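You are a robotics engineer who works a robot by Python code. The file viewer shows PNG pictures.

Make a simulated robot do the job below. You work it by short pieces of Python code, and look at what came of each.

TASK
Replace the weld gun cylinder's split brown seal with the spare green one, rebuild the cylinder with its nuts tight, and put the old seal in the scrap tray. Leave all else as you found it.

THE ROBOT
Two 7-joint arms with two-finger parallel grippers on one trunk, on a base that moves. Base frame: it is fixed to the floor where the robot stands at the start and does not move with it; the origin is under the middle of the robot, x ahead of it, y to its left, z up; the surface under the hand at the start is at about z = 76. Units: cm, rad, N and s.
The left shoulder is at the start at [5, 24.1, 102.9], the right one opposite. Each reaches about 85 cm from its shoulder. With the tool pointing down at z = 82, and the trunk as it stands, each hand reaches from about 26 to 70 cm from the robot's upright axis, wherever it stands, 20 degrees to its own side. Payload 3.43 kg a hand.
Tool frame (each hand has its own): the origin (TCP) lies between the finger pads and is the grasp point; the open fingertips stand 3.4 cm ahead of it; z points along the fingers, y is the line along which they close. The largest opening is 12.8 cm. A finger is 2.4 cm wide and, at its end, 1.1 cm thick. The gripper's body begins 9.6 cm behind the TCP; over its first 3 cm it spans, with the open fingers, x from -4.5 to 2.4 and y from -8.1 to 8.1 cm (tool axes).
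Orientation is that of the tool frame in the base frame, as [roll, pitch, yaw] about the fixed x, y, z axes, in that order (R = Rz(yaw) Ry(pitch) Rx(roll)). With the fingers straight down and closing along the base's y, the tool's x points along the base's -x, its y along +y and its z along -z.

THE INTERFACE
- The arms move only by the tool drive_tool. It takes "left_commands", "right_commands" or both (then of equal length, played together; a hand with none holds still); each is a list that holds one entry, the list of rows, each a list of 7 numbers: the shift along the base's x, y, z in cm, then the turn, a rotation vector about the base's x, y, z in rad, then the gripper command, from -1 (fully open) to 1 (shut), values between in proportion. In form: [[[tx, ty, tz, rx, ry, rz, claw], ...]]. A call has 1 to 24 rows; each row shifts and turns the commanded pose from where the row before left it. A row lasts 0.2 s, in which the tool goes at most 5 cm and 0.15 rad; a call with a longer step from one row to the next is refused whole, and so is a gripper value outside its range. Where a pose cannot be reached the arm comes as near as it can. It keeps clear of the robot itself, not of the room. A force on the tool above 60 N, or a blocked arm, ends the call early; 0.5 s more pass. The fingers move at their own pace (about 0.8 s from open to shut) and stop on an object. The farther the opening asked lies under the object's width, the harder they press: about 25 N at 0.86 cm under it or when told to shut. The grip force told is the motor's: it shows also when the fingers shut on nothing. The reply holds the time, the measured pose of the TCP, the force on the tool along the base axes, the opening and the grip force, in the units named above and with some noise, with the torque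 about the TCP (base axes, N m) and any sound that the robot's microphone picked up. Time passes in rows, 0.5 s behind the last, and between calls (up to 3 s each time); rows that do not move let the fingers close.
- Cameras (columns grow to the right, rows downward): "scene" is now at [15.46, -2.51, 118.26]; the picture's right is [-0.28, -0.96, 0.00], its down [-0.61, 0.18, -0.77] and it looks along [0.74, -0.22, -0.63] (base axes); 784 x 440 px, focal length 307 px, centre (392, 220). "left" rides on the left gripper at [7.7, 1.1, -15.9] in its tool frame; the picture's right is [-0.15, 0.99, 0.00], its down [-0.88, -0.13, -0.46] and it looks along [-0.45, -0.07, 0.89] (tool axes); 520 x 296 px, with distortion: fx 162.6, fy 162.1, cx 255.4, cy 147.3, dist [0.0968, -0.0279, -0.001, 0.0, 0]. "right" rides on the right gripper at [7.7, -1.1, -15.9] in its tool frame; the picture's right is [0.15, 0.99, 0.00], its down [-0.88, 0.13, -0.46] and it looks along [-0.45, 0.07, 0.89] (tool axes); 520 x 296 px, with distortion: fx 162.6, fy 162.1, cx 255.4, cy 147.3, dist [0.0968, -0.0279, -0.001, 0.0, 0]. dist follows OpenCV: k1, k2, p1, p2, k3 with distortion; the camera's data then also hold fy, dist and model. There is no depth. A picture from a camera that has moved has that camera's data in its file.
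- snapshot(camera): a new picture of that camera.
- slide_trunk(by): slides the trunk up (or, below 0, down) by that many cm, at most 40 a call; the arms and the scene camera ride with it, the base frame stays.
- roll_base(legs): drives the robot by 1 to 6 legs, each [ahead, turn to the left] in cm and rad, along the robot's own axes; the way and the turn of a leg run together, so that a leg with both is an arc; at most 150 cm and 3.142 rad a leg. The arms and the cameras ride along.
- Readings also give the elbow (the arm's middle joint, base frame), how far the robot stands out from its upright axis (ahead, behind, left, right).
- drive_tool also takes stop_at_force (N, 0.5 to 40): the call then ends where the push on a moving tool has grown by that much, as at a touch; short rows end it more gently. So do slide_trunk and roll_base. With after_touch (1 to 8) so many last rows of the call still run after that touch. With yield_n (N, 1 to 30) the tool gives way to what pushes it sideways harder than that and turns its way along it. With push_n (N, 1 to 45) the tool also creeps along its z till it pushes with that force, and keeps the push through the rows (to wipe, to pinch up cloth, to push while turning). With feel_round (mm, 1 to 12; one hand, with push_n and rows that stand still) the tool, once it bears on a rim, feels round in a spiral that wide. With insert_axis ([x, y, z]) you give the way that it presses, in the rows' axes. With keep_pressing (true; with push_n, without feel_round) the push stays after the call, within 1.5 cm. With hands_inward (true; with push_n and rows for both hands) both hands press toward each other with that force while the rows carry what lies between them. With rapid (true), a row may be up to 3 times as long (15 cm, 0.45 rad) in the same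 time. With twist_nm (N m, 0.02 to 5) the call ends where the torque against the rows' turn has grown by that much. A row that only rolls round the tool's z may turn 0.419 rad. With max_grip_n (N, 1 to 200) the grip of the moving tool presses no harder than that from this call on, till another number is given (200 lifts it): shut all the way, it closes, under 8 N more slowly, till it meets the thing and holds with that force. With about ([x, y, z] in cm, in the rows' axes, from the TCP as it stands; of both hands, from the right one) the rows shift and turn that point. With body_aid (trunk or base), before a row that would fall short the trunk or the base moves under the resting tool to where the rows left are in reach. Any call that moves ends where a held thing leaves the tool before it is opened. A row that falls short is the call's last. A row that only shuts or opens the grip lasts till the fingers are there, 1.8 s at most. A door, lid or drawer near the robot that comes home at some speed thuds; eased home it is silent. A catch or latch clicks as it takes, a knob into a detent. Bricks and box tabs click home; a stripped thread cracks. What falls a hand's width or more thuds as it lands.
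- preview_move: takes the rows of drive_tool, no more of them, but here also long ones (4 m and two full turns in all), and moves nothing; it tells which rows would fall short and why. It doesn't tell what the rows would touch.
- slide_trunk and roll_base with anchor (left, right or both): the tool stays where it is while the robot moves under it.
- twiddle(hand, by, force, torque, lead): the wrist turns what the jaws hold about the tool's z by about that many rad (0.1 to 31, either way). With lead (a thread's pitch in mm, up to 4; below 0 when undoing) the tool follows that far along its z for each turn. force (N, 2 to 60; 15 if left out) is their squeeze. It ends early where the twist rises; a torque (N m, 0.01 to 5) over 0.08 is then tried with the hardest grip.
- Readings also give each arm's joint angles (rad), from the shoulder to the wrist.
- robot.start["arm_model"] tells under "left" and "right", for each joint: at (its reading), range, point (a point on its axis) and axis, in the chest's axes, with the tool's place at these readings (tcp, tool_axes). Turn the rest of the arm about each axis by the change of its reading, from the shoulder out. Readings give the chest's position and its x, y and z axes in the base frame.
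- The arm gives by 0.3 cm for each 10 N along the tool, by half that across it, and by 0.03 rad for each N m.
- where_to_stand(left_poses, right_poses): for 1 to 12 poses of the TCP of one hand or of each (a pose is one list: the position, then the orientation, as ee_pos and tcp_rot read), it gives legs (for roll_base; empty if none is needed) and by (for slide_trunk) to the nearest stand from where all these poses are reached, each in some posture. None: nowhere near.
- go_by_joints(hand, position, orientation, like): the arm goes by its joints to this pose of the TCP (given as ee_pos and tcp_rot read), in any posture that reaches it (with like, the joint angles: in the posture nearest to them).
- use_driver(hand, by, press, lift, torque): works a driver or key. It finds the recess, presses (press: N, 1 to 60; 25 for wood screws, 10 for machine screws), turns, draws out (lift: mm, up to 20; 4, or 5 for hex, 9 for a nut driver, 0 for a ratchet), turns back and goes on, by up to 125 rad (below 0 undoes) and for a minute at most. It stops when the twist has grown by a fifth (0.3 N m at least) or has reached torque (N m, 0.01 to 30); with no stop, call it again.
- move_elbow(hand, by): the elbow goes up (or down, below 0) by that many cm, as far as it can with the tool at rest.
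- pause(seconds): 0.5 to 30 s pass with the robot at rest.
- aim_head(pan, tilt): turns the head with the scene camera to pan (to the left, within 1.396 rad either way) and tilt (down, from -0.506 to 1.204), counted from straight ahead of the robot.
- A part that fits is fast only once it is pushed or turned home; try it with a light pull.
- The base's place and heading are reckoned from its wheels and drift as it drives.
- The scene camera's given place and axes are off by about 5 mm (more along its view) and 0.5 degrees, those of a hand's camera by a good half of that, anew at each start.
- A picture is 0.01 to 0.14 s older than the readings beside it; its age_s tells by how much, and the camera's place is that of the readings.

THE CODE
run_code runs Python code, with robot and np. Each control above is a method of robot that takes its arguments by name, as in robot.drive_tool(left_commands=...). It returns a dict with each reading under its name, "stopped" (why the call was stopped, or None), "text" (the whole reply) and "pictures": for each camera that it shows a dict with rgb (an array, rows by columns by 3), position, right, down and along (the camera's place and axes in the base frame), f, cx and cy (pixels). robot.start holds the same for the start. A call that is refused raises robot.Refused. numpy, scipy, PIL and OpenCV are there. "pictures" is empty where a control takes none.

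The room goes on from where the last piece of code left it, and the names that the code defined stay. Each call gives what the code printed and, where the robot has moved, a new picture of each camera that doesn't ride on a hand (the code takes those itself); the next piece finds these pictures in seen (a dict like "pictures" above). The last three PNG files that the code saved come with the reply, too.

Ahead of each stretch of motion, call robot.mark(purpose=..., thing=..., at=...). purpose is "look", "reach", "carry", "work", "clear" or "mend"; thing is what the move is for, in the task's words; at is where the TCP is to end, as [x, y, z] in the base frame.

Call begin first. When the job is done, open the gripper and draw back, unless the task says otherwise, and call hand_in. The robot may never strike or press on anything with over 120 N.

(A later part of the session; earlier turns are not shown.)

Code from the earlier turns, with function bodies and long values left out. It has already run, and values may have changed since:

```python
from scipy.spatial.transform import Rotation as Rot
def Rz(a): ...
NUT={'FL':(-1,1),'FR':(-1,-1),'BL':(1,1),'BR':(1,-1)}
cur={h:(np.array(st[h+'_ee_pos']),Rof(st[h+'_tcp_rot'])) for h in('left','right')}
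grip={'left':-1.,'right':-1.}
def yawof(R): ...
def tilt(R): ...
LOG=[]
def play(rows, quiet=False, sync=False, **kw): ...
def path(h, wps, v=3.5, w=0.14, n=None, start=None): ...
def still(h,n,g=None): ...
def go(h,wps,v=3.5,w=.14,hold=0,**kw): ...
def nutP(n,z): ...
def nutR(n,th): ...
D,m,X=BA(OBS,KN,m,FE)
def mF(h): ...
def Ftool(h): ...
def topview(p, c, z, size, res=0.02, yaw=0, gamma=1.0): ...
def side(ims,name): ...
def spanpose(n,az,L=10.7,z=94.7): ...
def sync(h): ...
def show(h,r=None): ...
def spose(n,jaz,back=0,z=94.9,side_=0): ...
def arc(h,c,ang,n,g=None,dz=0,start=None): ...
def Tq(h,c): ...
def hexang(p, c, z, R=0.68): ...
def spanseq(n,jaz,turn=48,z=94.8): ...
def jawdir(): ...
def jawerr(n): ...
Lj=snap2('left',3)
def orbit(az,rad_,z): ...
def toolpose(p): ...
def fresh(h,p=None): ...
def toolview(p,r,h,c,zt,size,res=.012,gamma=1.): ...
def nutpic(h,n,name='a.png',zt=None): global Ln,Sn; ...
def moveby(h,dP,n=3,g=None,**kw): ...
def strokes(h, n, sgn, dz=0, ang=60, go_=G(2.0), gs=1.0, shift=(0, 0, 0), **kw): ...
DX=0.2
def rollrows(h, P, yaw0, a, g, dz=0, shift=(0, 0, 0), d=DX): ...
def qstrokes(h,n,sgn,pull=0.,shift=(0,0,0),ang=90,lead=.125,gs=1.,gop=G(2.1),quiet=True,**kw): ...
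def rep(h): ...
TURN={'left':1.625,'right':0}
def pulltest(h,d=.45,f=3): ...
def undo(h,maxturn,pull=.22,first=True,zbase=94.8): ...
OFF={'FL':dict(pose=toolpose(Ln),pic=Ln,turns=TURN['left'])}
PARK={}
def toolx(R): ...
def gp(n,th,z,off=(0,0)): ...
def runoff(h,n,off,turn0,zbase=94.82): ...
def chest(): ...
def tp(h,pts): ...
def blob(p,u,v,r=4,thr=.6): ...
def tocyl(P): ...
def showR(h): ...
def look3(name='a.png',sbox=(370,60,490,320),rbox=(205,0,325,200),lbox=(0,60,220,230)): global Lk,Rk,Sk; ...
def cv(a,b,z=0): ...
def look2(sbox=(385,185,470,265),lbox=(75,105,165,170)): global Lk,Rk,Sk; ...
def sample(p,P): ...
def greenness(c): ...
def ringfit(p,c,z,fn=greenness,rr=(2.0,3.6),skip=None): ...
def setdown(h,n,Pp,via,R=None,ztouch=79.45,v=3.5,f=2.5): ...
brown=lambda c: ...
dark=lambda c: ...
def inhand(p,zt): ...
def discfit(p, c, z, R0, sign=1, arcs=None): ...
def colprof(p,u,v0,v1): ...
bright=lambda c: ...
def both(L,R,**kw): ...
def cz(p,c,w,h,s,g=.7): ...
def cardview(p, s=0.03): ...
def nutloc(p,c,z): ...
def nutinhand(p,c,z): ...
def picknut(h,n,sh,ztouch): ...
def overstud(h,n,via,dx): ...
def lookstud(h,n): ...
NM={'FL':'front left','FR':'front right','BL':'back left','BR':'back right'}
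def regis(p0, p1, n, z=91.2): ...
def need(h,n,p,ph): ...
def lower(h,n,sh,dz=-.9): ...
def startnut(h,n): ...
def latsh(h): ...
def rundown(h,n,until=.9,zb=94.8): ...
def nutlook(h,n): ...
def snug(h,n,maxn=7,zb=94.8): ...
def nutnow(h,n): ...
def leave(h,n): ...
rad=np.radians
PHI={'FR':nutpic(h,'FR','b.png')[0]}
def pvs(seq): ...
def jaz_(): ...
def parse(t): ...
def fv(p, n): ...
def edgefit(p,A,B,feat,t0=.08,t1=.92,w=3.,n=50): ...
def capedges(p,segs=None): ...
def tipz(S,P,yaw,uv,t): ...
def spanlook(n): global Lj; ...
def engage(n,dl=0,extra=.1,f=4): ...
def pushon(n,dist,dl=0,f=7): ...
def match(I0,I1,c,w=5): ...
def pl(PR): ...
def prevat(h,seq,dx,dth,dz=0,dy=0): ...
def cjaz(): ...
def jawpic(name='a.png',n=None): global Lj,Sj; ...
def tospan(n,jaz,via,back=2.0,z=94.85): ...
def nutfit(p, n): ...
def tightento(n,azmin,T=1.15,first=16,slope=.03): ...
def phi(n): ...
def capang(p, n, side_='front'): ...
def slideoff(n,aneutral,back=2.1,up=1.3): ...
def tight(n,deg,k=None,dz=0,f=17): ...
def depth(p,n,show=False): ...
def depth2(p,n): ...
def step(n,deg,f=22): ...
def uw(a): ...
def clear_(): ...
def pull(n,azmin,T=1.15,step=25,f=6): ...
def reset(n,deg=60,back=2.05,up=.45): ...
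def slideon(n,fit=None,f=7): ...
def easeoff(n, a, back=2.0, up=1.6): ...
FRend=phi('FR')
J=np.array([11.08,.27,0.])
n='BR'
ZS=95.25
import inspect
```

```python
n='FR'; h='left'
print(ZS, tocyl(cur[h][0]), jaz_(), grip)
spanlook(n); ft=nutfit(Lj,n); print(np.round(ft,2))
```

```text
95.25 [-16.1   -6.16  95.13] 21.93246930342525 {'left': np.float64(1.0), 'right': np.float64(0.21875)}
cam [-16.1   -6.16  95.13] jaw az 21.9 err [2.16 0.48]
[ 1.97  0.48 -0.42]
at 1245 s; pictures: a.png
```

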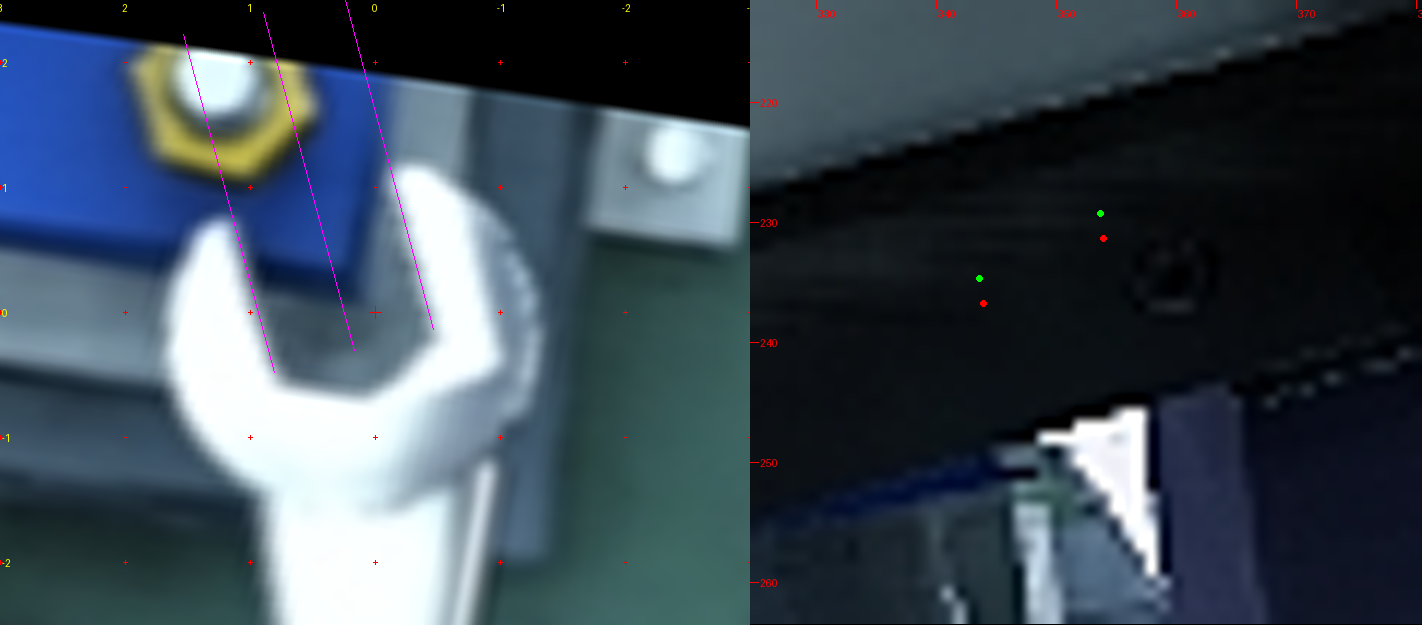

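```python
ZS=95.2
robot.mark(purpose='work',thing=NM[n]+' nut',at=[float(x) for x in spose(n,21.4,0,ZS)[0]])
ft=slideon('FR',(2.0,.49,-.5))
```

```text
t1247.0 l cyl[-14.37  -4.69  95.1 ] dP[ 0.01 -0.1  -0.12] dR[ 0.06  0.24 -1.34] Fcyl[-3.99 -1.39 -1.3 ] Mcyl[-0.1   0.11 -0.11] gap1.2 gf24.9  
cam [-14.42  -4.7   95.5 ] jaw az 21.2 err [ 0.09 -0.11]
nut in jaw [0.07 0.01 1.73]
at 1247 s; pictures: scene, a.png
```

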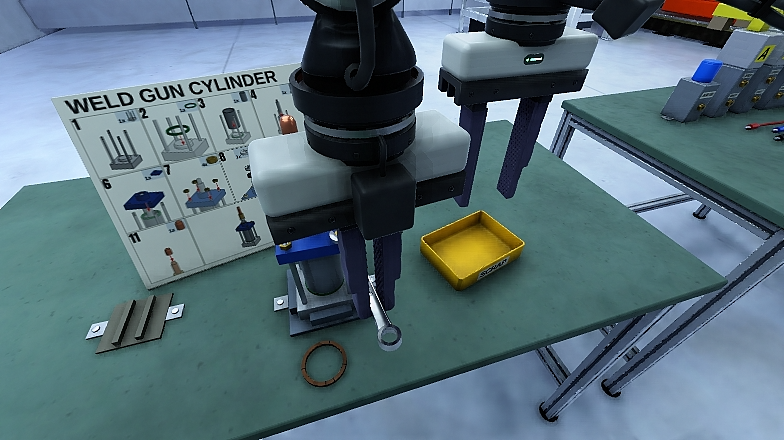

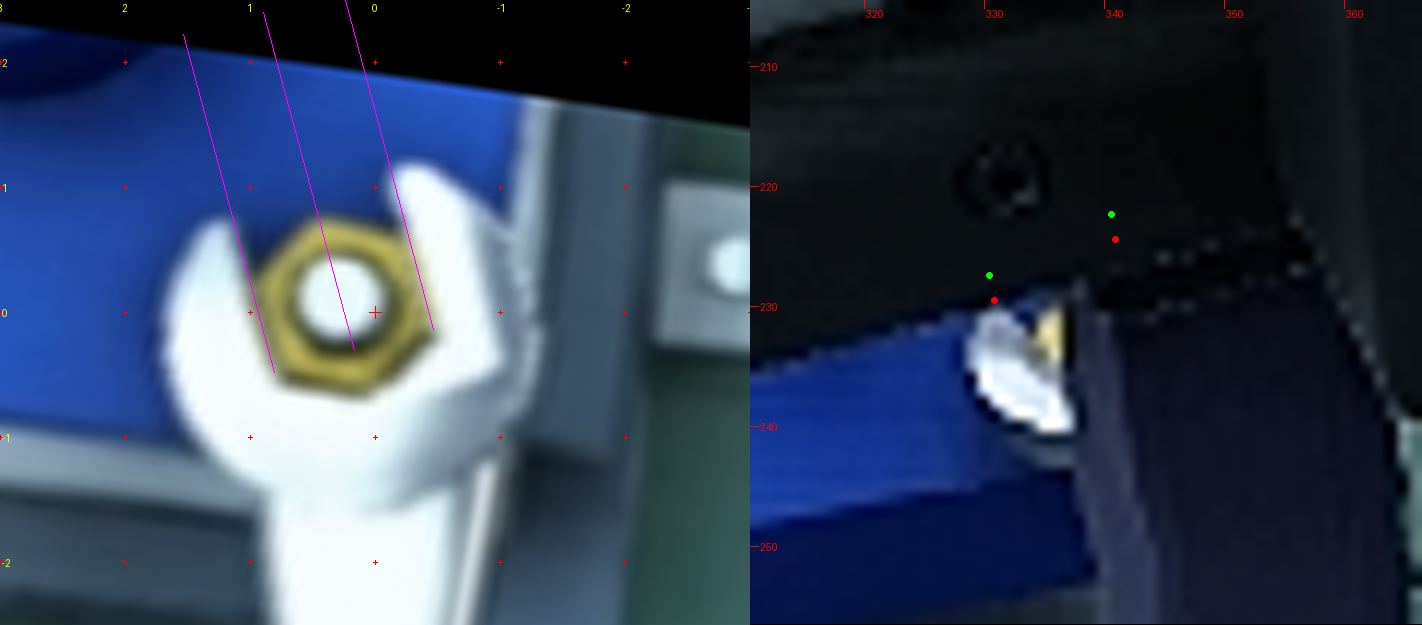

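```python
T=step('FR',17,f=36)
print(LOG[-1][-400:])
```

```text
jaw az 5.6 Tq -3.61 t1249.2 l cyl[-14.46  -2.66  95.38] dP[-0.06 -1.36  0.16] dR[-1.93  0.5   0.08] Fcyl[ -5.84 -26.23  -1.66] Mcyl[-0.67  0.08  0.65] gap1.44 gf25.5  
   T 3.61 nut (np.float64(13.1), array([0.19, 1.13, 7.27]))
, 1.806, -2.302]
right_elbow: [16.42, -47.84, 113.81]
left joints allow a turn about the tool's z of: [4.887, -2.094]
trunk travel left (down, up): [-20.1, 20.0]
robot x, y, heading: [7.55, -0.77, -0.535]
stands out: [50.4, 28.0, 40.3, 42.8]
chest position: [7.73, -0.93, 102.98]
chest axes: [[0.8612, -0.5083, -0.0003], [0.5083, 0.8612, 0.0027], [-0.0012, -0.0025, 1.0]]
head pan, tilt: [0.0, 0.721]
at 1249 s; pictures: scene, a.png
```

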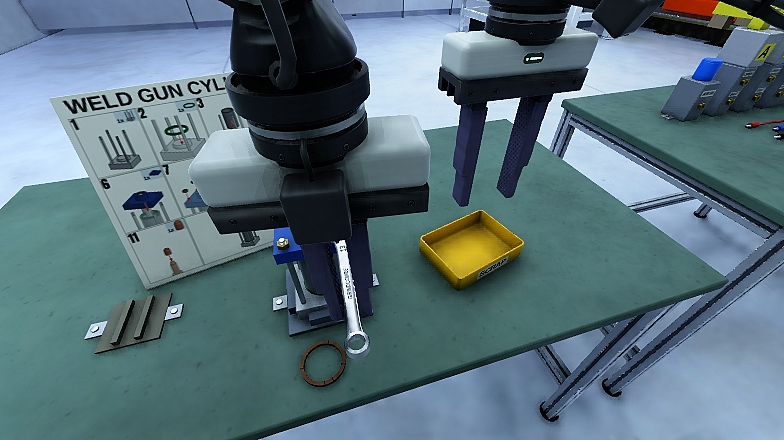

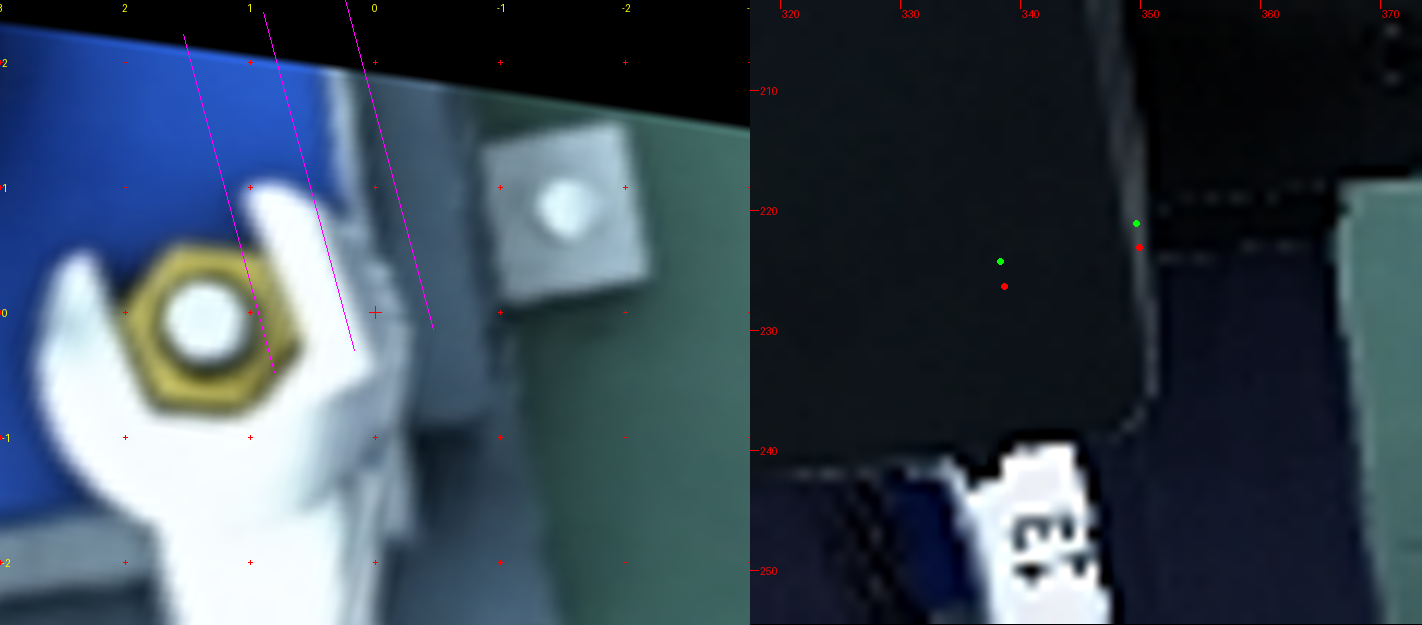

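```python
import re
def heard(k=2): return [m_.group(0) for t in LOG[-k:] for m_ in re.finditer(r'[^\n]*(sound|heard|crack|microphone)[^\n]*',t)]
T=step('FR',10,f=12); print(heard())
```

```text
jaw az -4.3 Tq -3.65 t1250.8 l cyl[-14.08  -0.62  95.34] dP[-0.12 -1.2   0.12] dR[-2.22  0.36  0.16] Fcyl[ -9.57 -26.18   0.59] Mcyl[-0.74  0.27  0.57] gap1.45 gf25.2  
   T 3.65 nut (np.float64(4.1), array([0.16, 1.16, 8.48]))
[]
at 1251 s; pictures: scene, a.png
```

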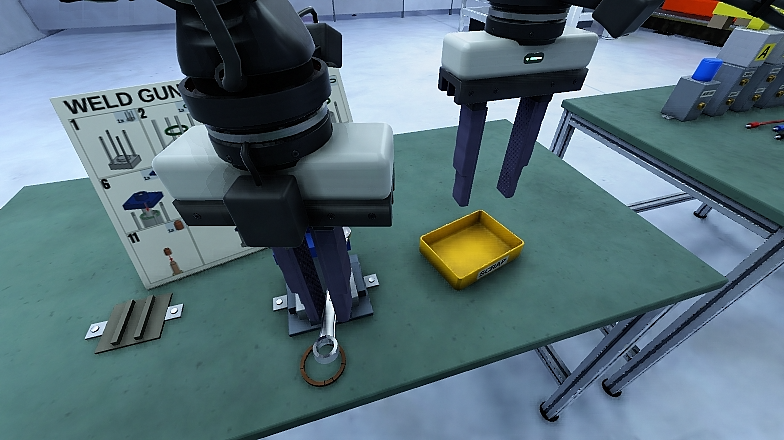

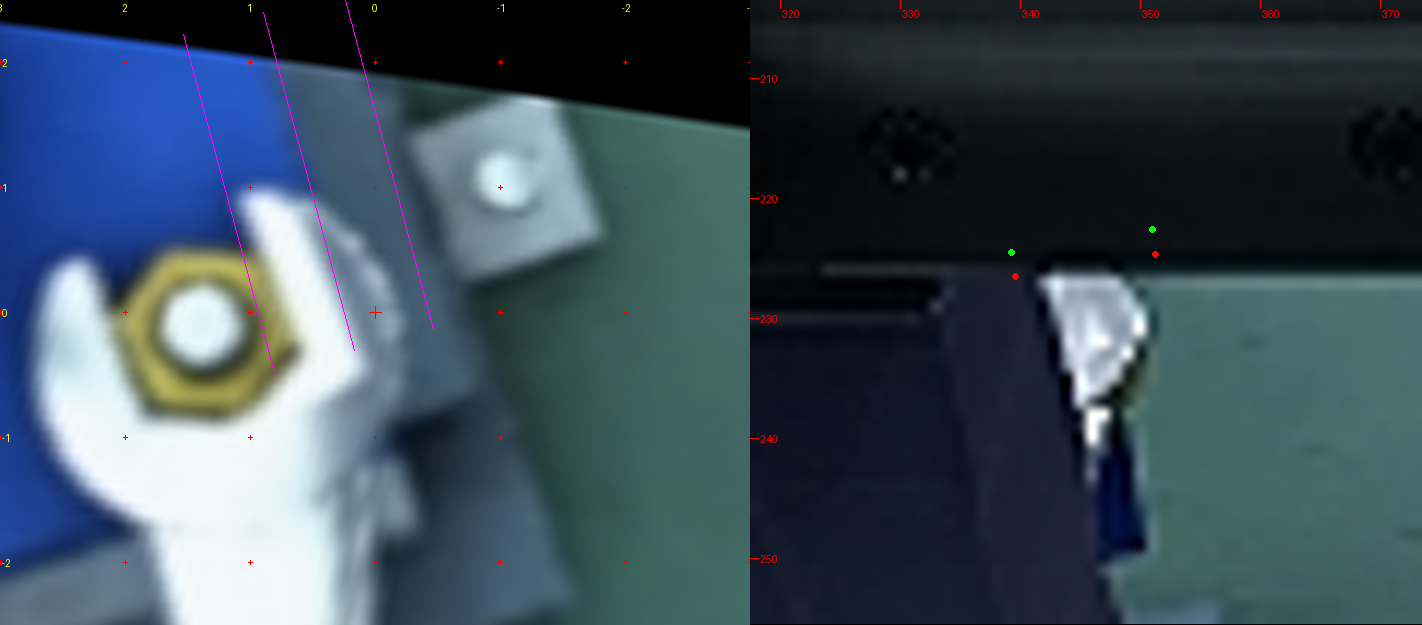

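```python
T=step('FR',14,f=11); print(heard())
```

```text
jaw az -18.5 Tq -3.97 t1253.0 l cyl[-13.27   1.78  95.38] dP[-0.45 -1.24  0.16] dR[-2.11  0.71 -0.05] Fcyl[-14.81 -26.24  -0.01] Mcyl[-0.75  0.47  0.6 ] gap1.49 gf24.8  
   T 3.97 nut (np.float64(-9.2), array([0.17, 1.28, 9.22]))
[]
at 1253 s; pictures: scene, a.png
```

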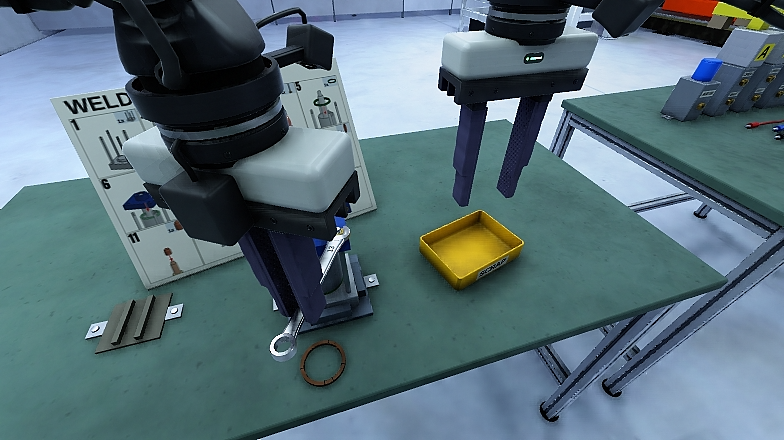

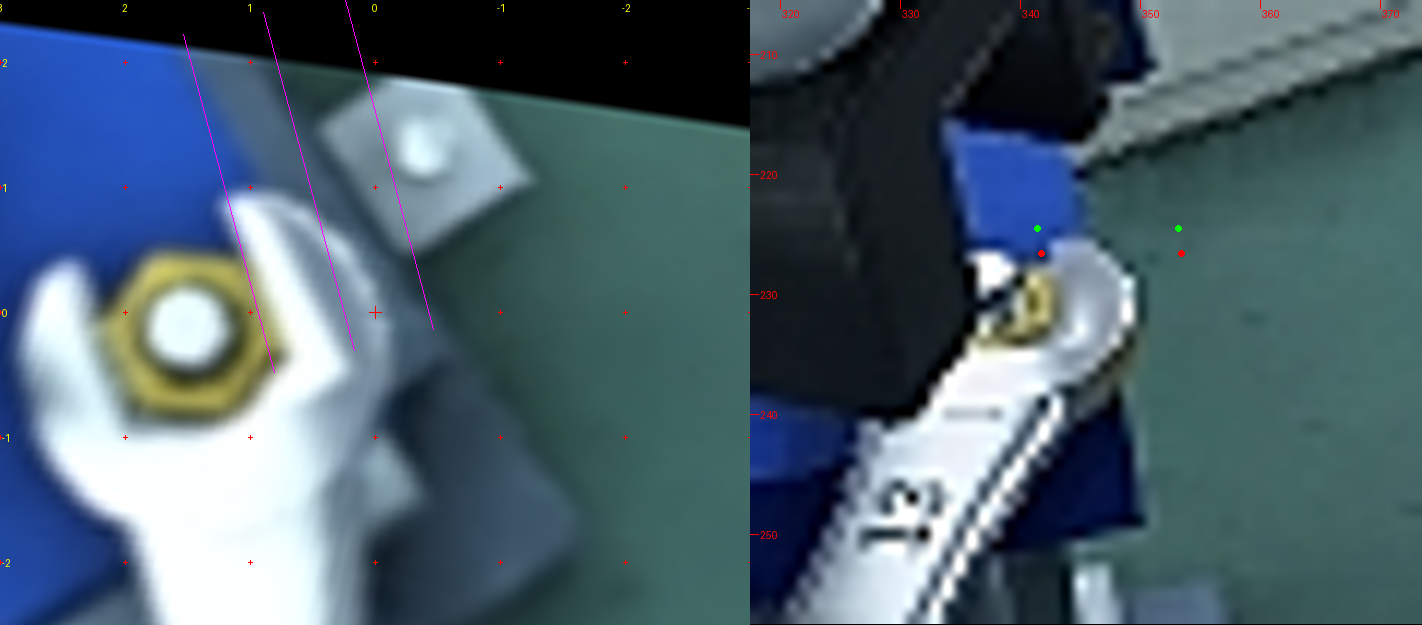

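```python
T=step('FR',14,f=11); print(heard())
```

```text
jaw az -32.4 Tq -4.32 t1254.9 l cyl[-11.89   3.94  95.3 ] dP[-0.78 -1.18  0.08] dR[-2.04  1.12  0.14] Fcyl[-21.25 -25.18   0.47] Mcyl[-0.69  0.59  0.62] gap1.5 gf25.1  
   T 4.32 nut (np.float64(-23.5), array([0.18, 1.33, 8.78]))
[]
at 1255 s; pictures: scene, a.png
```

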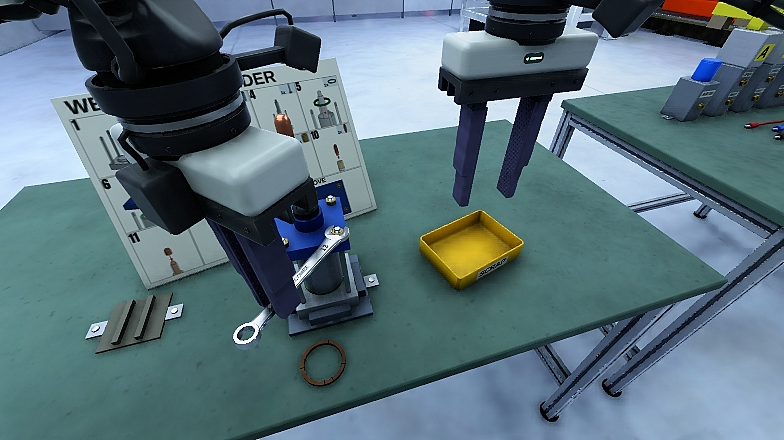

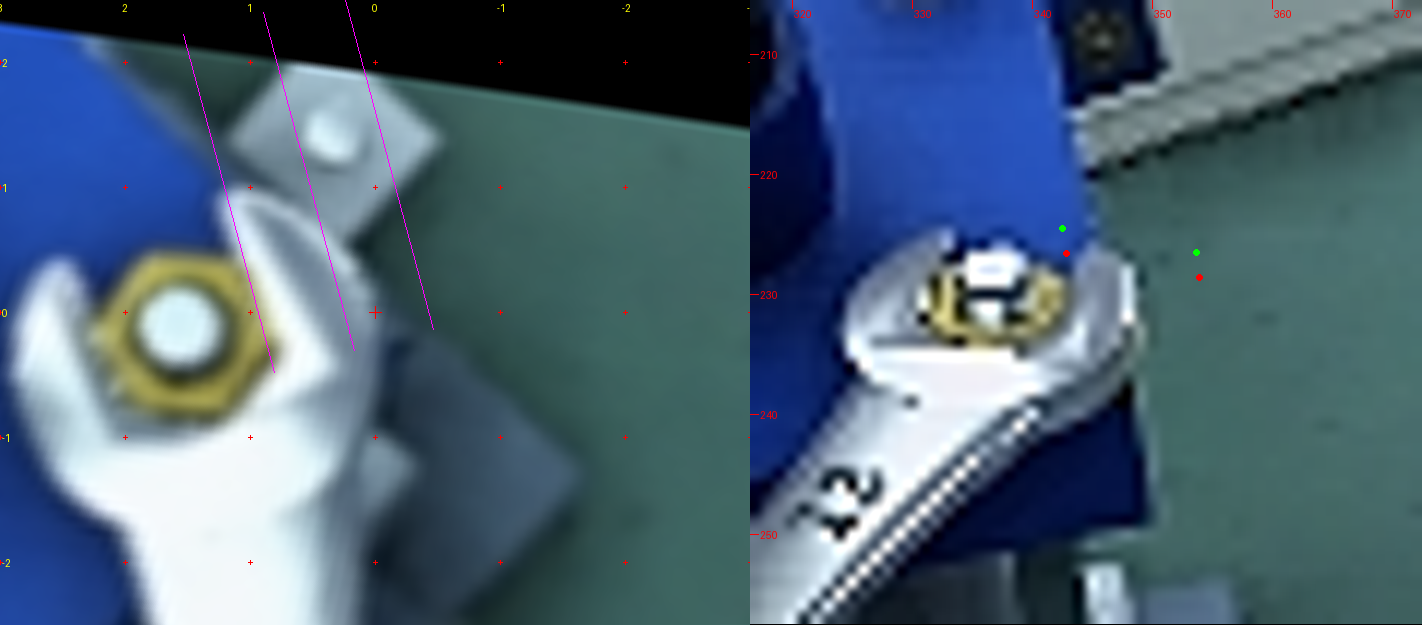

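```python
def parse(t):
    d={}
    for ln in t.split('\n'):
        if ': ' in ln:
            k,v=ln.split(': ',1)
            try: d[k]=np.array(eval(v))
            except Exception: d[k]=v
    return d
out=[]
for i,t in enumerate(LOG):
    d=parse(t)
    if 'left_ee_pos' not in d: continue
    gap=float(d['left_finger_gap'])
    P=d['left_ee_pos'];R=Rot.from_euler('xyz',d['left_tcp_rot']).as_matrix()
    if not(1.0<gap<1.8) or P[2]<93 or P[2]>97: continue
    y=rad(yawof(R));N=P+Rz(y)@J
    nn=min(NUT,key=lambda k:np.linalg.norm((N-nutP(k,0))[:2]));dist=np.linalg.norm((N-nutP(nn,0))[:2])
    F=d.get('left_mean force',d['left_force']);dd=(P-nutP(nn,0))/100
    T=(d['left_moment'][2]+dd[0]*F[1]-dd[1]*F[0])
    az=(yawof(R)+15-np.degrees(m['psi'])+180)%360-180
    st=[ln for ln in t.split('\n') if 'stop' in ln.lower()]
    print(i,'t%.0f'%d['time_s'],nn,'d%.1f'%dist,'az %.1f'%az,'T %.2f'%T,'z%.2f'%P[2],'Fz%.1f'%F[2],'gap%.2f'%gap,'STOP' if st else '')
```

```text
3 
55 t178 BL d4.1 az 14.9 T 0.01 z95.24 Fz-0.1 gap1.23 
63 t194 BR d4.1 az -75.0 T -0.13 z94.58 Fz0.4 gap1.42 
64 t200 BR d4.2 az -74.9 T -0.03 z94.83 Fz0.1 gap1.41 
65 t207 BR d4.1 az -74.7 T 0.03 z94.83 Fz-0.2 gap1.41 
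66 t215 BR d4.2 az -75.1 T 0.00 z94.96 Fz0.6 gap1.41 
67 t222 BR d4.2 az -75.0 T -0.07 z95.14 Fz0.4 gap1.42 
68 t229 BR d4.2 az -75.1 T 0.07 z95.14 Fz0.0 gap1.42 
69 t236 BR d4.3 az -75.1 T 0.03 z95.15 Fz-0.0 gap1.42 
70 t244 BR d4.3 az -75.1 T 0.05 z95.22 Fz0.1 gap1.37 
71 t251 BR d4.3 az -74.8 T -0.17 z95.28 Fz0.3 gap1.40 
72 t255 BR d4.3 az -74.9 T 0.06 z95.34 Fz-4.9 gap1.22 
73 t259 BR d4.3 az -74.9 T -0.05 z95.31 Fz-4.3 gap1.37 
74 t264 BR d4.3 az -75.0 T 0.02 z95.55 Fz0.1 gap1.21 
75 t265 BR d4.3 az -75.2 T 0.00 z96.78 Fz-0.4 gap1.21 
220 t789 BR d4.4 az -74.6 T -0.04 z96.00 Fz-0.3 gap1.22 
221 t792 BR d4.4 az -74.6 T -0.04 z95.27 Fz-0.2 gap1.22 STOP
222 t794 FL d4.5 az -164.8 T 0.13 z95.04 Fz2.1 gap1.22 
223 t801 FL d4.5 az -164.9 T 0.07 z94.99 Fz2.9 gap1.22 
224 t809 FL d4.4 az -164.6 T -0.00 z95.00 Fz0.2 gap1.22 
225 t818 FL d4.5 az -164.7 T 0.03 z95.02 Fz0.5 gap1.22 
226 t826 FL d4.3 az -164.6 T -0.03 z94.89 Fz0.0 gap1.22 
227 t834 FL d4.4 az -164.7 T 0.05 z94.89 Fz0.0 gap1.22 
228 t849 FL d4.3 az -164.5 T -0.03 z94.78 Fz0.1 gap1.22 
229 t857 FL d4.3 az -164.7 T 0.11 z94.88 Fz2.7 gap1.22 
230 t864 FL d4.5 az -164.6 T 0.01 z94.55 Fz2.4 gap1.22 
231 t871 FL d4.5 az -164.2 T 0.18 z94.51 Fz2.9 gap1.23 
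232 t876 FL d4.6 az -159.0 T -0.05 z94.52 Fz-0.1 gap1.22 STOP
238 t894 BL d4.5 az 15.3 T -0.01 z96.28 Fz-0.4 gap1.22 
239 t897 BL d4.3 az 15.3 T 0.06 z95.22 Fz0.2 gap1.22 STOP
240 t903 FR d4.3 az -74.9 T -0.03 z95.17 Fz2.4 gap1.22 
241 t915 FR d4.2 az -74.9 T -0.02 z95.11 Fz2.6 gap1.22 
242 t923 FR d4.3 az -74.9 T 0.04 z94.96 Fz2.3 gap1.22 
243 t931 FR d4.2 az -75.0 T -0.01 z94.88 Fz-0.2 gap1.22 
244 t940 FR d4.3 az -74.7 T -0.01 z94.92 Fz0.1 gap1.22 
245 t948 FR d4.3 az -75.0 T 0.05 z94.99 Fz0.1 gap1.22 
246 t964 FR d4.3 az -74.7 T -0.09 z94.80 Fz0.1 gap1.22 
247 t972 FR d4.3 az -74.6 T 0.04 z94.76 Fz-0.0 gap1.22 
248 t981 FR d4.3 az -74.8 T -0.03 z94.87 Fz-0.1 gap1.22 
249 t990 FR d4.3 az -75.0 T -0.07 z94.92 Fz2.0 gap1.23 
250 t996 FR d4.5 az -67.3 T -0.13 z94.77 Fz0.4 gap1.22 STOP
255 t1010 BL d2.2 az -52.7 T 0.03 z94.75 Fz-0.8 gap1.21 
256 t1013 BL d0.1 az -52.4 T -0.04 z94.66 Fz-0.2 gap1.21 STOP
257 t1015 BL d0.1 az -64.7 T 0.16 z94.69 Fz-0.4 gap1.21 
258 t1024 BL d0.2 az -76.5 T 0.18 z94.70 Fz0.0 gap1.21 
259 t1026 BL d0.1 az -88.5 T 0.24 z94.54 Fz-0.3 gap1.21 
260 t1028 BL d0.0 az -100.6 T 0.09 z94.63 Fz-0.6 gap1.21 
261 t1030 BL d0.1 az -112.0 T 0.15 z94.64 Fz-0.5 gap1.21 
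262 t1047 BL d2.5 az -47.2 T -0.05 z94.59 Fz1.0 gap1.25 
263 t1052 BL d2.6 az -48.7 T 0.11 z95.06 Fz-0.7 gap1.24 
264 t1054 BL d1.2 az -48.9 T -0.07 z94.99 Fz-1.6 gap1.24 STOP
265 t1062 BL d0.0 az -49.0 T -0.05 z95.02 Fz-0.2 gap1.24 
266 t1068 BL d0.1 az -69.9 T 0.25 z94.91 Fz-0.8 gap1.24 
267 t1071 BL d0.3 az -90.6 T 0.27 z95.00 Fz-0.3 gap1.24 
268 t1074 BL d0.1 az -111.6 T 0.41 z95.04 Fz-0.3 gap1.24 
269 t1082 BL d0.2 az -120.6 T 0.47 z94.84 Fz2.1 gap1.24 
270 t1084 BL d0.0 az -117.5 T -0.05 z94.73 Fz-0.2 gap1.24 
271 t1085 BL d0.1 az -117.5 T 0.08 z94.65 Fz-0.3 gap1.24 
272 t1086 BL d0.1 az -127.2 T 0.44 z94.74 Fz0.6 gap1.24 
273 t1088 BL d0.2 az -136.9 T 0.55 z94.64 Fz-0.1 gap1.25 
274 t1090 BL d0.2 az -146.0 T 0.64 z94.71 Fz1.3 gap1.25 
276 t1097 BL d0.3 az -120.1 T 0.11 z96.96 Fz-0.8 gap1.24 
277 t1101 FR d2.2 az 13.6 T -0.01 z94.81 Fz-1.0 gap1.24 
278 t1103 FR d0.1 az 20.6 T 0.15 z94.68 Fz-1.0 gap1.24 
279 t1105 FR d0.1 az 6.1 T 2.16 z94.79 Fz-2.5 gap1.25 
280 t1107 FR d0.0 az 15.0 T -0.39 z94.77 Fz0.7 gap1.24 
281 t1108 FR d0.2 az 17.6 T -0.95 z94.68 Fz0.5 gap1.22 
282 t1110 FR d0.4 az 19.1 T -1.65 z94.72 Fz2.2 gap1.27 
283 t1112 FR d2.1 az 13.1 T -0.04 z96.06 Fz-1.4 gap1.20 
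284 t1113 FL d2.3 az 36.6 T 0.03 z94.93 Fz-0.7 gap1.20 
285 t1116 FL d0.1 az 48.7 T -0.03 z94.62 Fz-0.8 gap1.20 
286 t1119 FL d0.0 az 23.6 T 0.03 z94.68 Fz0.1 gap1.20 
287 t1122 FL d0.1 az -1.2 T 0.06 z94.65 Fz0.0 gap1.20 
288 t1124 FL d0.1 az -26.2 T 0.37 z94.64 Fz-1.3 gap1.20 
289 t1127 FL d0.1 az -51.0 T 0.75 z94.67 Fz0.1 gap1.21 
290 t1130 FL d0.1 az -71.3 T 0.96 z94.65 Fz0.3 gap1.21 
291 t1130 FL d0.1 az -71.3 T 0.85 z94.65 Fz0.6 gap1.21 
292 t1132 FL d0.1 az -84.2 T 0.00 z94.72 Fz-0.8 gap1.21 STOP
293 t1133 FL d0.3 az -90.3 T 1.32 z94.60 Fz0.6 gap1.25 
294 t1135 FL d0.4 az -95.5 T 1.32 z94.54 Fz-0.3 gap1.26 
295 t1137 FL d0.4 az -110.2 T 1.52 z94.51 Fz-1.5 gap1.24 
296 t1139 FL d0.7 az -127.2 T 2.56 z94.50 Fz-1.4 gap1.37 
297 t1140 FL d0.8 az -128.4 T 1.41 z94.40 Fz-1.0 gap1.43 STOP
298 t1142 FL d0.2 az -120.1 T -0.09 z94.59 Fz-0.8 gap1.22 
299 t1144 FL d2.1 az -119.6 T -0.04 z96.26 Fz-0.3 gap1.22 
300 t1146 BR d1.9 az -105.2 T -0.02 z94.74 Fz-1.0 gap1.22 
301 t1148 BR d0.2 az -109.4 T -0.02 z94.67 Fz-0.5 gap1.22 
302 t1151 BR d0.1 az -139.1 T 0.00 z94.50 Fz-0.1 gap1.22 
303 t1154 BR d0.1 az -169.0 T -0.01 z94.60 Fz-1.1 gap1.22 
304 t1157 BR d1.9 az -106.9 T 0.04 z95.00 Fz-0.4 gap1.22 
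305 t1159 BR d1.1 az -105.5 T -0.05 z94.55 Fz0.2 gap1.22 STOP
306 t1162 BR d0.2 az -121.5 T -0.01 z94.50 Fz-0.3 gap1.22 
307 t1165 BR d0.2 az -147.7 T -0.02 z94.38 Fz0.1 gap1.22 
308 t1168 BR d0.2 az -173.8 T 0.10 z94.47 Fz-0.3 gap1.22 
309 t1170 BR d0.0 az 172.3 T 0.81 z94.50 Fz-0.5 gap1.23 STOP
310 t1171 BR d0.7 az 168.8 T 2.36 z94.47 Fz0.7 gap1.35 
311 t1173 BR d0.0 az 176.7 T 0.03 z94.49 Fz-0.5 gap1.21 
312 t1174 BR d2.1 az 176.7 T -0.00 z96.19 Fz-1.9 gap1.21 
313 t1178 BL d2.0 az -83.2 T -0.04 z94.90 Fz-0.8 gap1.21 
314 t1180 BL d0.2 az -82.7 T 0.01 z94.72 Fz-0.4 gap1.21 
315 t1182 BL d0.2 az -98.0 T 1.12 z94.73 Fz0.0 gap1.25 STOP
316 t1184 BL d0.8 az -101.3 T 3.02 z94.64 Fz0.7 gap1.41 STOP
317 t1185 BL d0.2 az -94.1 T -0.08 z94.63 Fz-1.5 gap1.25 
318 t1187 BL d1.9 az -93.7 T 0.09 z96.16 Fz-0.4 gap1.25 
319 t1190 FR d1.9 az 12.3 T -0.03 z94.69 Fz-1.0 gap1.25 
320 t1193 FR d0.1 az 12.2 T 0.02 z94.76 Fz-0.8 gap1.25 
321 t1194 FR d0.4 az 0.3 T 2.41 z94.79 Fz-2.9 gap1.28 
322 t1196 FR d0.6 az -5.4 T 2.42 z94.78 Fz-0.7 gap1.31 
323 t1197 FR d0.7 az -13.7 T 2.69 z94.81 Fz-1.0 gap1.34 
324 t1198 FR d0.7 az -21.8 T 2.83 z94.91 Fz-0.8 gap1.35 
325 t1200 FR d0.6 az -21.7 T 2.68 z94.94 Fz-0.0 gap1.33 
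326 t1202 FR d0.5 az -21.7 T 2.61 z94.96 Fz-0.3 gap1.33 
327 t1205 FR d0.3 az -5.7 T -2.09 z94.64 Fz1.4 gap1.32 
328 t1206 FR d0.3 az 2.0 T -2.11 z94.64 Fz-0.7 gap1.31 
329 t1208 FR d0.4 az 10.3 T -1.99 z94.73 Fz0.1 gap1.31 
330 t1211 FR d0.8 az -23.6 T 2.91 z94.80 Fz-2.7 gap1.35 
331 t1213 FR d0.7 az -32.6 T 3.16 z94.82 Fz-2.4 gap1.36 
332 t1214 FR d1.0 az -42.9 T 3.26 z94.73 Fz-0.9 gap1.43 
333 t1216 FR d1.0 az -47.2 T 3.41 z94.78 Fz-1.9 gap1.44 
334 t1217 FR d0.1 az -36.1 T -0.09 z94.75 Fz1.2 gap1.19 
335 t1218 FR d0.3 az -35.7 T -0.01 z94.71 Fz1.0 gap1.19 STOP
336 t1219 FR d0.2 az -36.9 T 0.02 z94.77 Fz0.7 gap1.19 
337 t1221 FR d2.3 az -37.2 T -0.12 z96.40 Fz-0.5 gap1.19 
338 t1222 FL d1.9 az -58.2 T 0.07 z95.27 Fz-1.5 gap1.19 
339 t1224 FL d0.1 az -60.1 T -0.04 z95.20 Fz0.0 gap1.19 
340 t1226 FL d0.4 az -64.7 T 1.34 z95.29 Fz-0.5 gap1.28 STOP
341 t1227 FL d0.1 az -60.0 T 0.06 z95.28 Fz-1.1 gap1.21 
342 t1229 FL d2.2 az -60.0 T 0.04 z96.80 Fz-0.4 gap1.21 
343 t1232 BR d2.2 az -121.7 T 0.05 z94.92 Fz-1.0 gap1.21 
344 t1234 BR d0.1 az -121.7 T 0.08 z95.06 Fz-1.2 gap1.21 
345 t1235 BR d0.1 az -127.0 T 0.69 z94.97 Fz-2.1 gap1.22 
346 t1237 BR d0.5 az -129.5 T 2.55 z95.08 Fz-0.9 gap1.28 STOP
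347 t1238 BR d0.1 az -124.3 T -0.03 z95.01 Fz-0.2 gap1.20 
348 t1240 BR d2.0 az -124.1 T 0.04 z96.64 Fz-0.1 gap1.20 
349 t1245 FR d2.1 az 21.9 T -0.08 z95.04 Fz-1.1 gap1.20 
350 t1245 FR d2.1 az 21.9 T 0.03 z95.05 Fz-0.8 gap1.20 
351 t1247 FR d0.1 az 21.2 T -0.01 z95.10 Fz-1.3 gap1.20 
352 t1249 FR d0.9 az 5.6 T 3.61 z95.38 Fz-1.7 gap1.44 
353 t1251 FR d0.8 az -4.3 T 3.65 z95.34 Fz0.6 gap1.45 
354 t1253 FR d1.0 az -18.5 T 3.97 z95.38 Fz-0.0 gap1.49 
355 t1255 FR d1.1 az -32.4 T 4.32 z95.30 Fz0.5 gap1.50
at 1255 s; pictures: none, as the robot has not moved
```

```python
known=set(parse(LOG[-1]).keys())
for i,t in enumerate(LOG):
    if re.search(r'roll|twist|came off|come off',t):
        d=parse(t)
        extra=[ln for ln in t.split('\n') if ln.split(': ')[0] not in known]
        hh='left'
        print(i,'t%.0f'%d['time_s'],'L',tocyl(d['left_ee_pos']),'g%.2f'%d['left_finger_gap'],'R',tocyl(d['right_ee_pos']),'g%.2f'%d['right_finger_gap'],' | '.join(extra)[:260])
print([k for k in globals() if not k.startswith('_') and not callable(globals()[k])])
```

```text
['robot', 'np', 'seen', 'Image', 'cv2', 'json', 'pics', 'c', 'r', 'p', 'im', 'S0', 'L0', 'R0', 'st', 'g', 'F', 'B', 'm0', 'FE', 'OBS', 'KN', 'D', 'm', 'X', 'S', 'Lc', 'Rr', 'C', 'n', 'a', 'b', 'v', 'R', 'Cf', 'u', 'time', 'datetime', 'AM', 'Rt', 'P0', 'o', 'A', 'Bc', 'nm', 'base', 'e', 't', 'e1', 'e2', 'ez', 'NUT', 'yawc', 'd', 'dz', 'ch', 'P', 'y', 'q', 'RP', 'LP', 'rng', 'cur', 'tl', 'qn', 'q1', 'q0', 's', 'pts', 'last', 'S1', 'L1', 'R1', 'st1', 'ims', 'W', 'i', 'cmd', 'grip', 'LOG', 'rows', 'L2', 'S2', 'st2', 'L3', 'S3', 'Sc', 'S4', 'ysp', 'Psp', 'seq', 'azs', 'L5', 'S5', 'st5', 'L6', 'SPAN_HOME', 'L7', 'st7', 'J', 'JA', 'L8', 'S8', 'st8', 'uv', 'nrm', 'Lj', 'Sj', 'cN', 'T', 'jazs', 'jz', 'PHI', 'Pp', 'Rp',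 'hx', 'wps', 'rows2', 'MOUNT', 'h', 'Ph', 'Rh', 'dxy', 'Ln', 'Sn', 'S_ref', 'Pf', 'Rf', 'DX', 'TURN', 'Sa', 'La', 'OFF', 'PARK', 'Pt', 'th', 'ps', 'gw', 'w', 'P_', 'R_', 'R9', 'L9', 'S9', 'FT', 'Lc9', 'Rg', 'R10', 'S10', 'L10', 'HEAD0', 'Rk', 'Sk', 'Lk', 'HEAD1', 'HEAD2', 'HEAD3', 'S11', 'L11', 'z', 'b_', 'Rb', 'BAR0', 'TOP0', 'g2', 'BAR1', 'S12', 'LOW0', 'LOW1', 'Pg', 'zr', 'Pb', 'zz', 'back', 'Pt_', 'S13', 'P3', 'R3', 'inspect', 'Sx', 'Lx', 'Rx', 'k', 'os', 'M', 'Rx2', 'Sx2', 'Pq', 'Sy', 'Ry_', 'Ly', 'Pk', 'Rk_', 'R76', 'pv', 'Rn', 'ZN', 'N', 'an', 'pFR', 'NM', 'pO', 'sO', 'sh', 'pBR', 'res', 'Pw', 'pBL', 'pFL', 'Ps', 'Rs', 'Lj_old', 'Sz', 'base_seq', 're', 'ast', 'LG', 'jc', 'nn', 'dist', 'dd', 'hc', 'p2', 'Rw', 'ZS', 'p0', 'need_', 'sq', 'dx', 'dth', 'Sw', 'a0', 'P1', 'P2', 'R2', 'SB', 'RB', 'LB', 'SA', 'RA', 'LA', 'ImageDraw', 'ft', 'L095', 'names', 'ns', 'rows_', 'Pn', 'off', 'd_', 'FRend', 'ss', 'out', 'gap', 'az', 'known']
at 1255 s; pictures: none, as the robot has not moved
```

```python
print('PHI',PHI); print('TURN',TURN); print('FRend',FRend); print('DX',DX); print('OFF',OFF)
print(LOG[245][:1500])
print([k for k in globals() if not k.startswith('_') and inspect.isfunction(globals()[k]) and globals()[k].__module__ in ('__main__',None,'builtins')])
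```

```text
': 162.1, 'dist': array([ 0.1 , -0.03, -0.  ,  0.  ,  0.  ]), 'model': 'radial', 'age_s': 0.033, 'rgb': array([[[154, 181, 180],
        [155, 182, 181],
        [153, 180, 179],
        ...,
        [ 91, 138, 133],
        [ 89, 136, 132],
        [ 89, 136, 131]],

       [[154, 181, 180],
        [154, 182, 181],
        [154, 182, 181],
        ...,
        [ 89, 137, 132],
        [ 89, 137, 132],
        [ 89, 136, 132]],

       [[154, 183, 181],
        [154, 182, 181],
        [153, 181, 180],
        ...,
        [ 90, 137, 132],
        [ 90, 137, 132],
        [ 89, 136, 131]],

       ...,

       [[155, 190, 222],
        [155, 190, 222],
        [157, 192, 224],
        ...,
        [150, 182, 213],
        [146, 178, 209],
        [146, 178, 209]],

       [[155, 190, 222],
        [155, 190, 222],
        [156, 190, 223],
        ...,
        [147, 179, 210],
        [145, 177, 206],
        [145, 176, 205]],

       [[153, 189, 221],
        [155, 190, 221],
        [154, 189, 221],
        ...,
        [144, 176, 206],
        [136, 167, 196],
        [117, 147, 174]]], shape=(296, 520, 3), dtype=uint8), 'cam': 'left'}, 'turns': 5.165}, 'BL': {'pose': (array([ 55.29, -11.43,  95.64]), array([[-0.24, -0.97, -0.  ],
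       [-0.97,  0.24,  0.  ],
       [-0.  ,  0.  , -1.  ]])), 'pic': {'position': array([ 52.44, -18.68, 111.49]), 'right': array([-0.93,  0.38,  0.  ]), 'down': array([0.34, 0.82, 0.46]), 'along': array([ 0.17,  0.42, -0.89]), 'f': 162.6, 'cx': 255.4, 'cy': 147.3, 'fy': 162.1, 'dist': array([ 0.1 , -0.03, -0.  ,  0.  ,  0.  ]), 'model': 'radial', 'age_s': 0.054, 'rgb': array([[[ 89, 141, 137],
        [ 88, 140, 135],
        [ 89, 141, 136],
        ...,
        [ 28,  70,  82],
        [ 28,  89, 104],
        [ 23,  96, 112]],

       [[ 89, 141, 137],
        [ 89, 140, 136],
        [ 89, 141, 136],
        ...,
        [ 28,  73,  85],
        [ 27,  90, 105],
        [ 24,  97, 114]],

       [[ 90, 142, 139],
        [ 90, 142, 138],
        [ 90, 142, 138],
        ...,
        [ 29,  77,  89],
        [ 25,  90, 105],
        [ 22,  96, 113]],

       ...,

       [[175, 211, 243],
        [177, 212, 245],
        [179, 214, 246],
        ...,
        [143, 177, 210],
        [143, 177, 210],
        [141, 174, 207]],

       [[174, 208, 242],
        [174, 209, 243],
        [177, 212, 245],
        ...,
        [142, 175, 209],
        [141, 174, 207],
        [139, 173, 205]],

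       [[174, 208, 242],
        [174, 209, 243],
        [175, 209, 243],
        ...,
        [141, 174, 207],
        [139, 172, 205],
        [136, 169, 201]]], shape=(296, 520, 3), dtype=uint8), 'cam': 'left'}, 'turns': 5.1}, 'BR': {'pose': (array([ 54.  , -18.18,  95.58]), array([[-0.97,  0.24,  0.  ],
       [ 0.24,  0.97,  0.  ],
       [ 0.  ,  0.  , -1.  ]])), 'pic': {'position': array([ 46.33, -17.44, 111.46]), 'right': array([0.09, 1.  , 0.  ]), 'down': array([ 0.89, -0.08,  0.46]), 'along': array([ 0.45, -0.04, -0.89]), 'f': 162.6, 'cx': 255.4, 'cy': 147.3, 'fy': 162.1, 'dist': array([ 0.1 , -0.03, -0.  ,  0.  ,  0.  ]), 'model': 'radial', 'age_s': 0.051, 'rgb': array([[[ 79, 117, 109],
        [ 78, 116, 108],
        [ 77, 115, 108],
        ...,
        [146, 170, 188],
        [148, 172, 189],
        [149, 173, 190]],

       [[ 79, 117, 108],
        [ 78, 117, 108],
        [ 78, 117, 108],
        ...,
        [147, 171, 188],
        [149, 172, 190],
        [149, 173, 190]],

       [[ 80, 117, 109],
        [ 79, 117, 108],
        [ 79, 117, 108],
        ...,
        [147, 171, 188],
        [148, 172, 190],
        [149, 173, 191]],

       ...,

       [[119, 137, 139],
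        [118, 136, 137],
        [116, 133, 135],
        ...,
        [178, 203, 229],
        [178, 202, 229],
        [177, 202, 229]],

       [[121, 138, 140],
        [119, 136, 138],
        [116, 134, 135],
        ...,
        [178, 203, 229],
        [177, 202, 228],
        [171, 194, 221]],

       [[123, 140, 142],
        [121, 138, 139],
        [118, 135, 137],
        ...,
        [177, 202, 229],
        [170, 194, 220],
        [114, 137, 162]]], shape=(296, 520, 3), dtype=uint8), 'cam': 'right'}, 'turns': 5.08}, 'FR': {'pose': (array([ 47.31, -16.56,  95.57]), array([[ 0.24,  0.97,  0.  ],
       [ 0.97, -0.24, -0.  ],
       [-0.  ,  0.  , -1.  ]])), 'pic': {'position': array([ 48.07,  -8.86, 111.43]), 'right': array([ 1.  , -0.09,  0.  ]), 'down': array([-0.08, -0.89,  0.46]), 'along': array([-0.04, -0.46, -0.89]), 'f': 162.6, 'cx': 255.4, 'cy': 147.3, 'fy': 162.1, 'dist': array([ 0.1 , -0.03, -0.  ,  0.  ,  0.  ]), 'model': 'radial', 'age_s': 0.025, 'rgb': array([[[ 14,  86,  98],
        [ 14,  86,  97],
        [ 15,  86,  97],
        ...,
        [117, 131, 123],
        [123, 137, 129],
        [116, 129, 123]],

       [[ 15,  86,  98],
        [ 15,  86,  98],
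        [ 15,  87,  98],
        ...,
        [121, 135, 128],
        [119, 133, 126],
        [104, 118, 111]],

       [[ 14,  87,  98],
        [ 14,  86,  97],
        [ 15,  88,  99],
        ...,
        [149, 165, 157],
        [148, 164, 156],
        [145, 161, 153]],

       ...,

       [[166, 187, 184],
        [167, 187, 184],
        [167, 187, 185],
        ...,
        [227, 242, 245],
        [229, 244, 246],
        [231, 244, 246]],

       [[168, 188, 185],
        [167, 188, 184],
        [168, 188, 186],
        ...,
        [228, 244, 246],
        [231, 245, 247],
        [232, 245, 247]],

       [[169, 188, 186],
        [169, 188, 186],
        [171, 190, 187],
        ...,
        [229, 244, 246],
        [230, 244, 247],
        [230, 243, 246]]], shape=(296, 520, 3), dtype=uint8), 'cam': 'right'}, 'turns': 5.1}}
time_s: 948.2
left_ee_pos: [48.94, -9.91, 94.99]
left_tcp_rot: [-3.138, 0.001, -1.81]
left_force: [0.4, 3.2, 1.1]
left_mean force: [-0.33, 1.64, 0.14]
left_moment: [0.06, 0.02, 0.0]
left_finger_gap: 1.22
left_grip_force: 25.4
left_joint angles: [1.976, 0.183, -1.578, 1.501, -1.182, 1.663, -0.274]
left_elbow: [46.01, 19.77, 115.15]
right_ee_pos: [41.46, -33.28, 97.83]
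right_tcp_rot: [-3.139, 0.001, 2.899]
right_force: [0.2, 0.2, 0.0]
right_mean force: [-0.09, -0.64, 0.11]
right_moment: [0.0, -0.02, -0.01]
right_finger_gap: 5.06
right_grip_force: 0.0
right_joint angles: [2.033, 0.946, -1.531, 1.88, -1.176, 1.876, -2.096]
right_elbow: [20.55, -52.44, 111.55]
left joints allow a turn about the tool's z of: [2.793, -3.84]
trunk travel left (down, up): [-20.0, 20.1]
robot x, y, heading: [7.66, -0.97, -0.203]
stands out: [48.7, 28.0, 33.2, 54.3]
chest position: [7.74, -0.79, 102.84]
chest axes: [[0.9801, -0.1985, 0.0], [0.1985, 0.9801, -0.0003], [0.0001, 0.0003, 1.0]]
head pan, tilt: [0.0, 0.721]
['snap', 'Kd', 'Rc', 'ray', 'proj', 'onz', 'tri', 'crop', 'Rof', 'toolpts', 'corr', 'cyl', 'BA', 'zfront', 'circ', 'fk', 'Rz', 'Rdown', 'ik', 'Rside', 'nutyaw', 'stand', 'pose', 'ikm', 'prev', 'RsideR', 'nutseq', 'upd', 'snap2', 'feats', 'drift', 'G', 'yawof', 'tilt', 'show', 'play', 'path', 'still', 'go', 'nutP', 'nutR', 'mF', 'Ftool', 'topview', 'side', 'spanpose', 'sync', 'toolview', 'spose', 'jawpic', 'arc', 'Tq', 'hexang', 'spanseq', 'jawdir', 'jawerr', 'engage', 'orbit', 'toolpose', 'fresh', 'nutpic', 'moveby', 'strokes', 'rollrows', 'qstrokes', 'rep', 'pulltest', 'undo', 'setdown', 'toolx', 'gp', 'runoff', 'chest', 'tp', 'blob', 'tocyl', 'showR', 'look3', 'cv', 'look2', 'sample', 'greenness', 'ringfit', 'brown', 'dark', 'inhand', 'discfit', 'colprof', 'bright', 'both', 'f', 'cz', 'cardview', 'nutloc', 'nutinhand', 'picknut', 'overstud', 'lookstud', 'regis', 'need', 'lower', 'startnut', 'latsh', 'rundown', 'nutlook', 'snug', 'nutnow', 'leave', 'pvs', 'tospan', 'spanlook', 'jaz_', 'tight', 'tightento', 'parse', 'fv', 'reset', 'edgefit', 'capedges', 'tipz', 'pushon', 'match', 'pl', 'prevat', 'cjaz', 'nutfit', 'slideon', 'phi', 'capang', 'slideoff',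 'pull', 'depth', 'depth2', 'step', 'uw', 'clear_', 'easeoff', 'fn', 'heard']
at 1255 s; pictures: none, as the robot has not moved
```

```python
def short(x,d=0):
    if isinstance(x,dict):
        if 'rgb' in x: return '<pic>'
        return {k:short(v,d+1) for k,v in x.items()}
    if isinstance(x,(list,tuple)): return [short(v,d+1) for v in x][:12]
    if isinstance(x,np.ndarray): return np.round(x,2).tolist() if x.size<10 else '<arr>'
    return x
print('PHI',short(PHI)); print('TURN',short(TURN)); print('FRend',short(FRend))
print({k:{kk:short(vv) for kk,vv in v.items() if kk not in('pose','pic','rd')} for k,v in PARK.items() if isinstance(v,dict)})
```

```text
PHI {'FR': np.float64(15.3), 'BL': -143, 'FL': np.float64(37.4)}
TURN {'left': 0.0, 'right': 0.0}
FRend [np.float64(-37.2), [0.22, 1.03, 10.13]]
{'FL': {}, 'BL': {}, 'BR': {}, 'FR': {}, 'top': {}, 'barrel': {}, 'old': {}}
at 1255 s; pictures: none, as the robot has not moved
```

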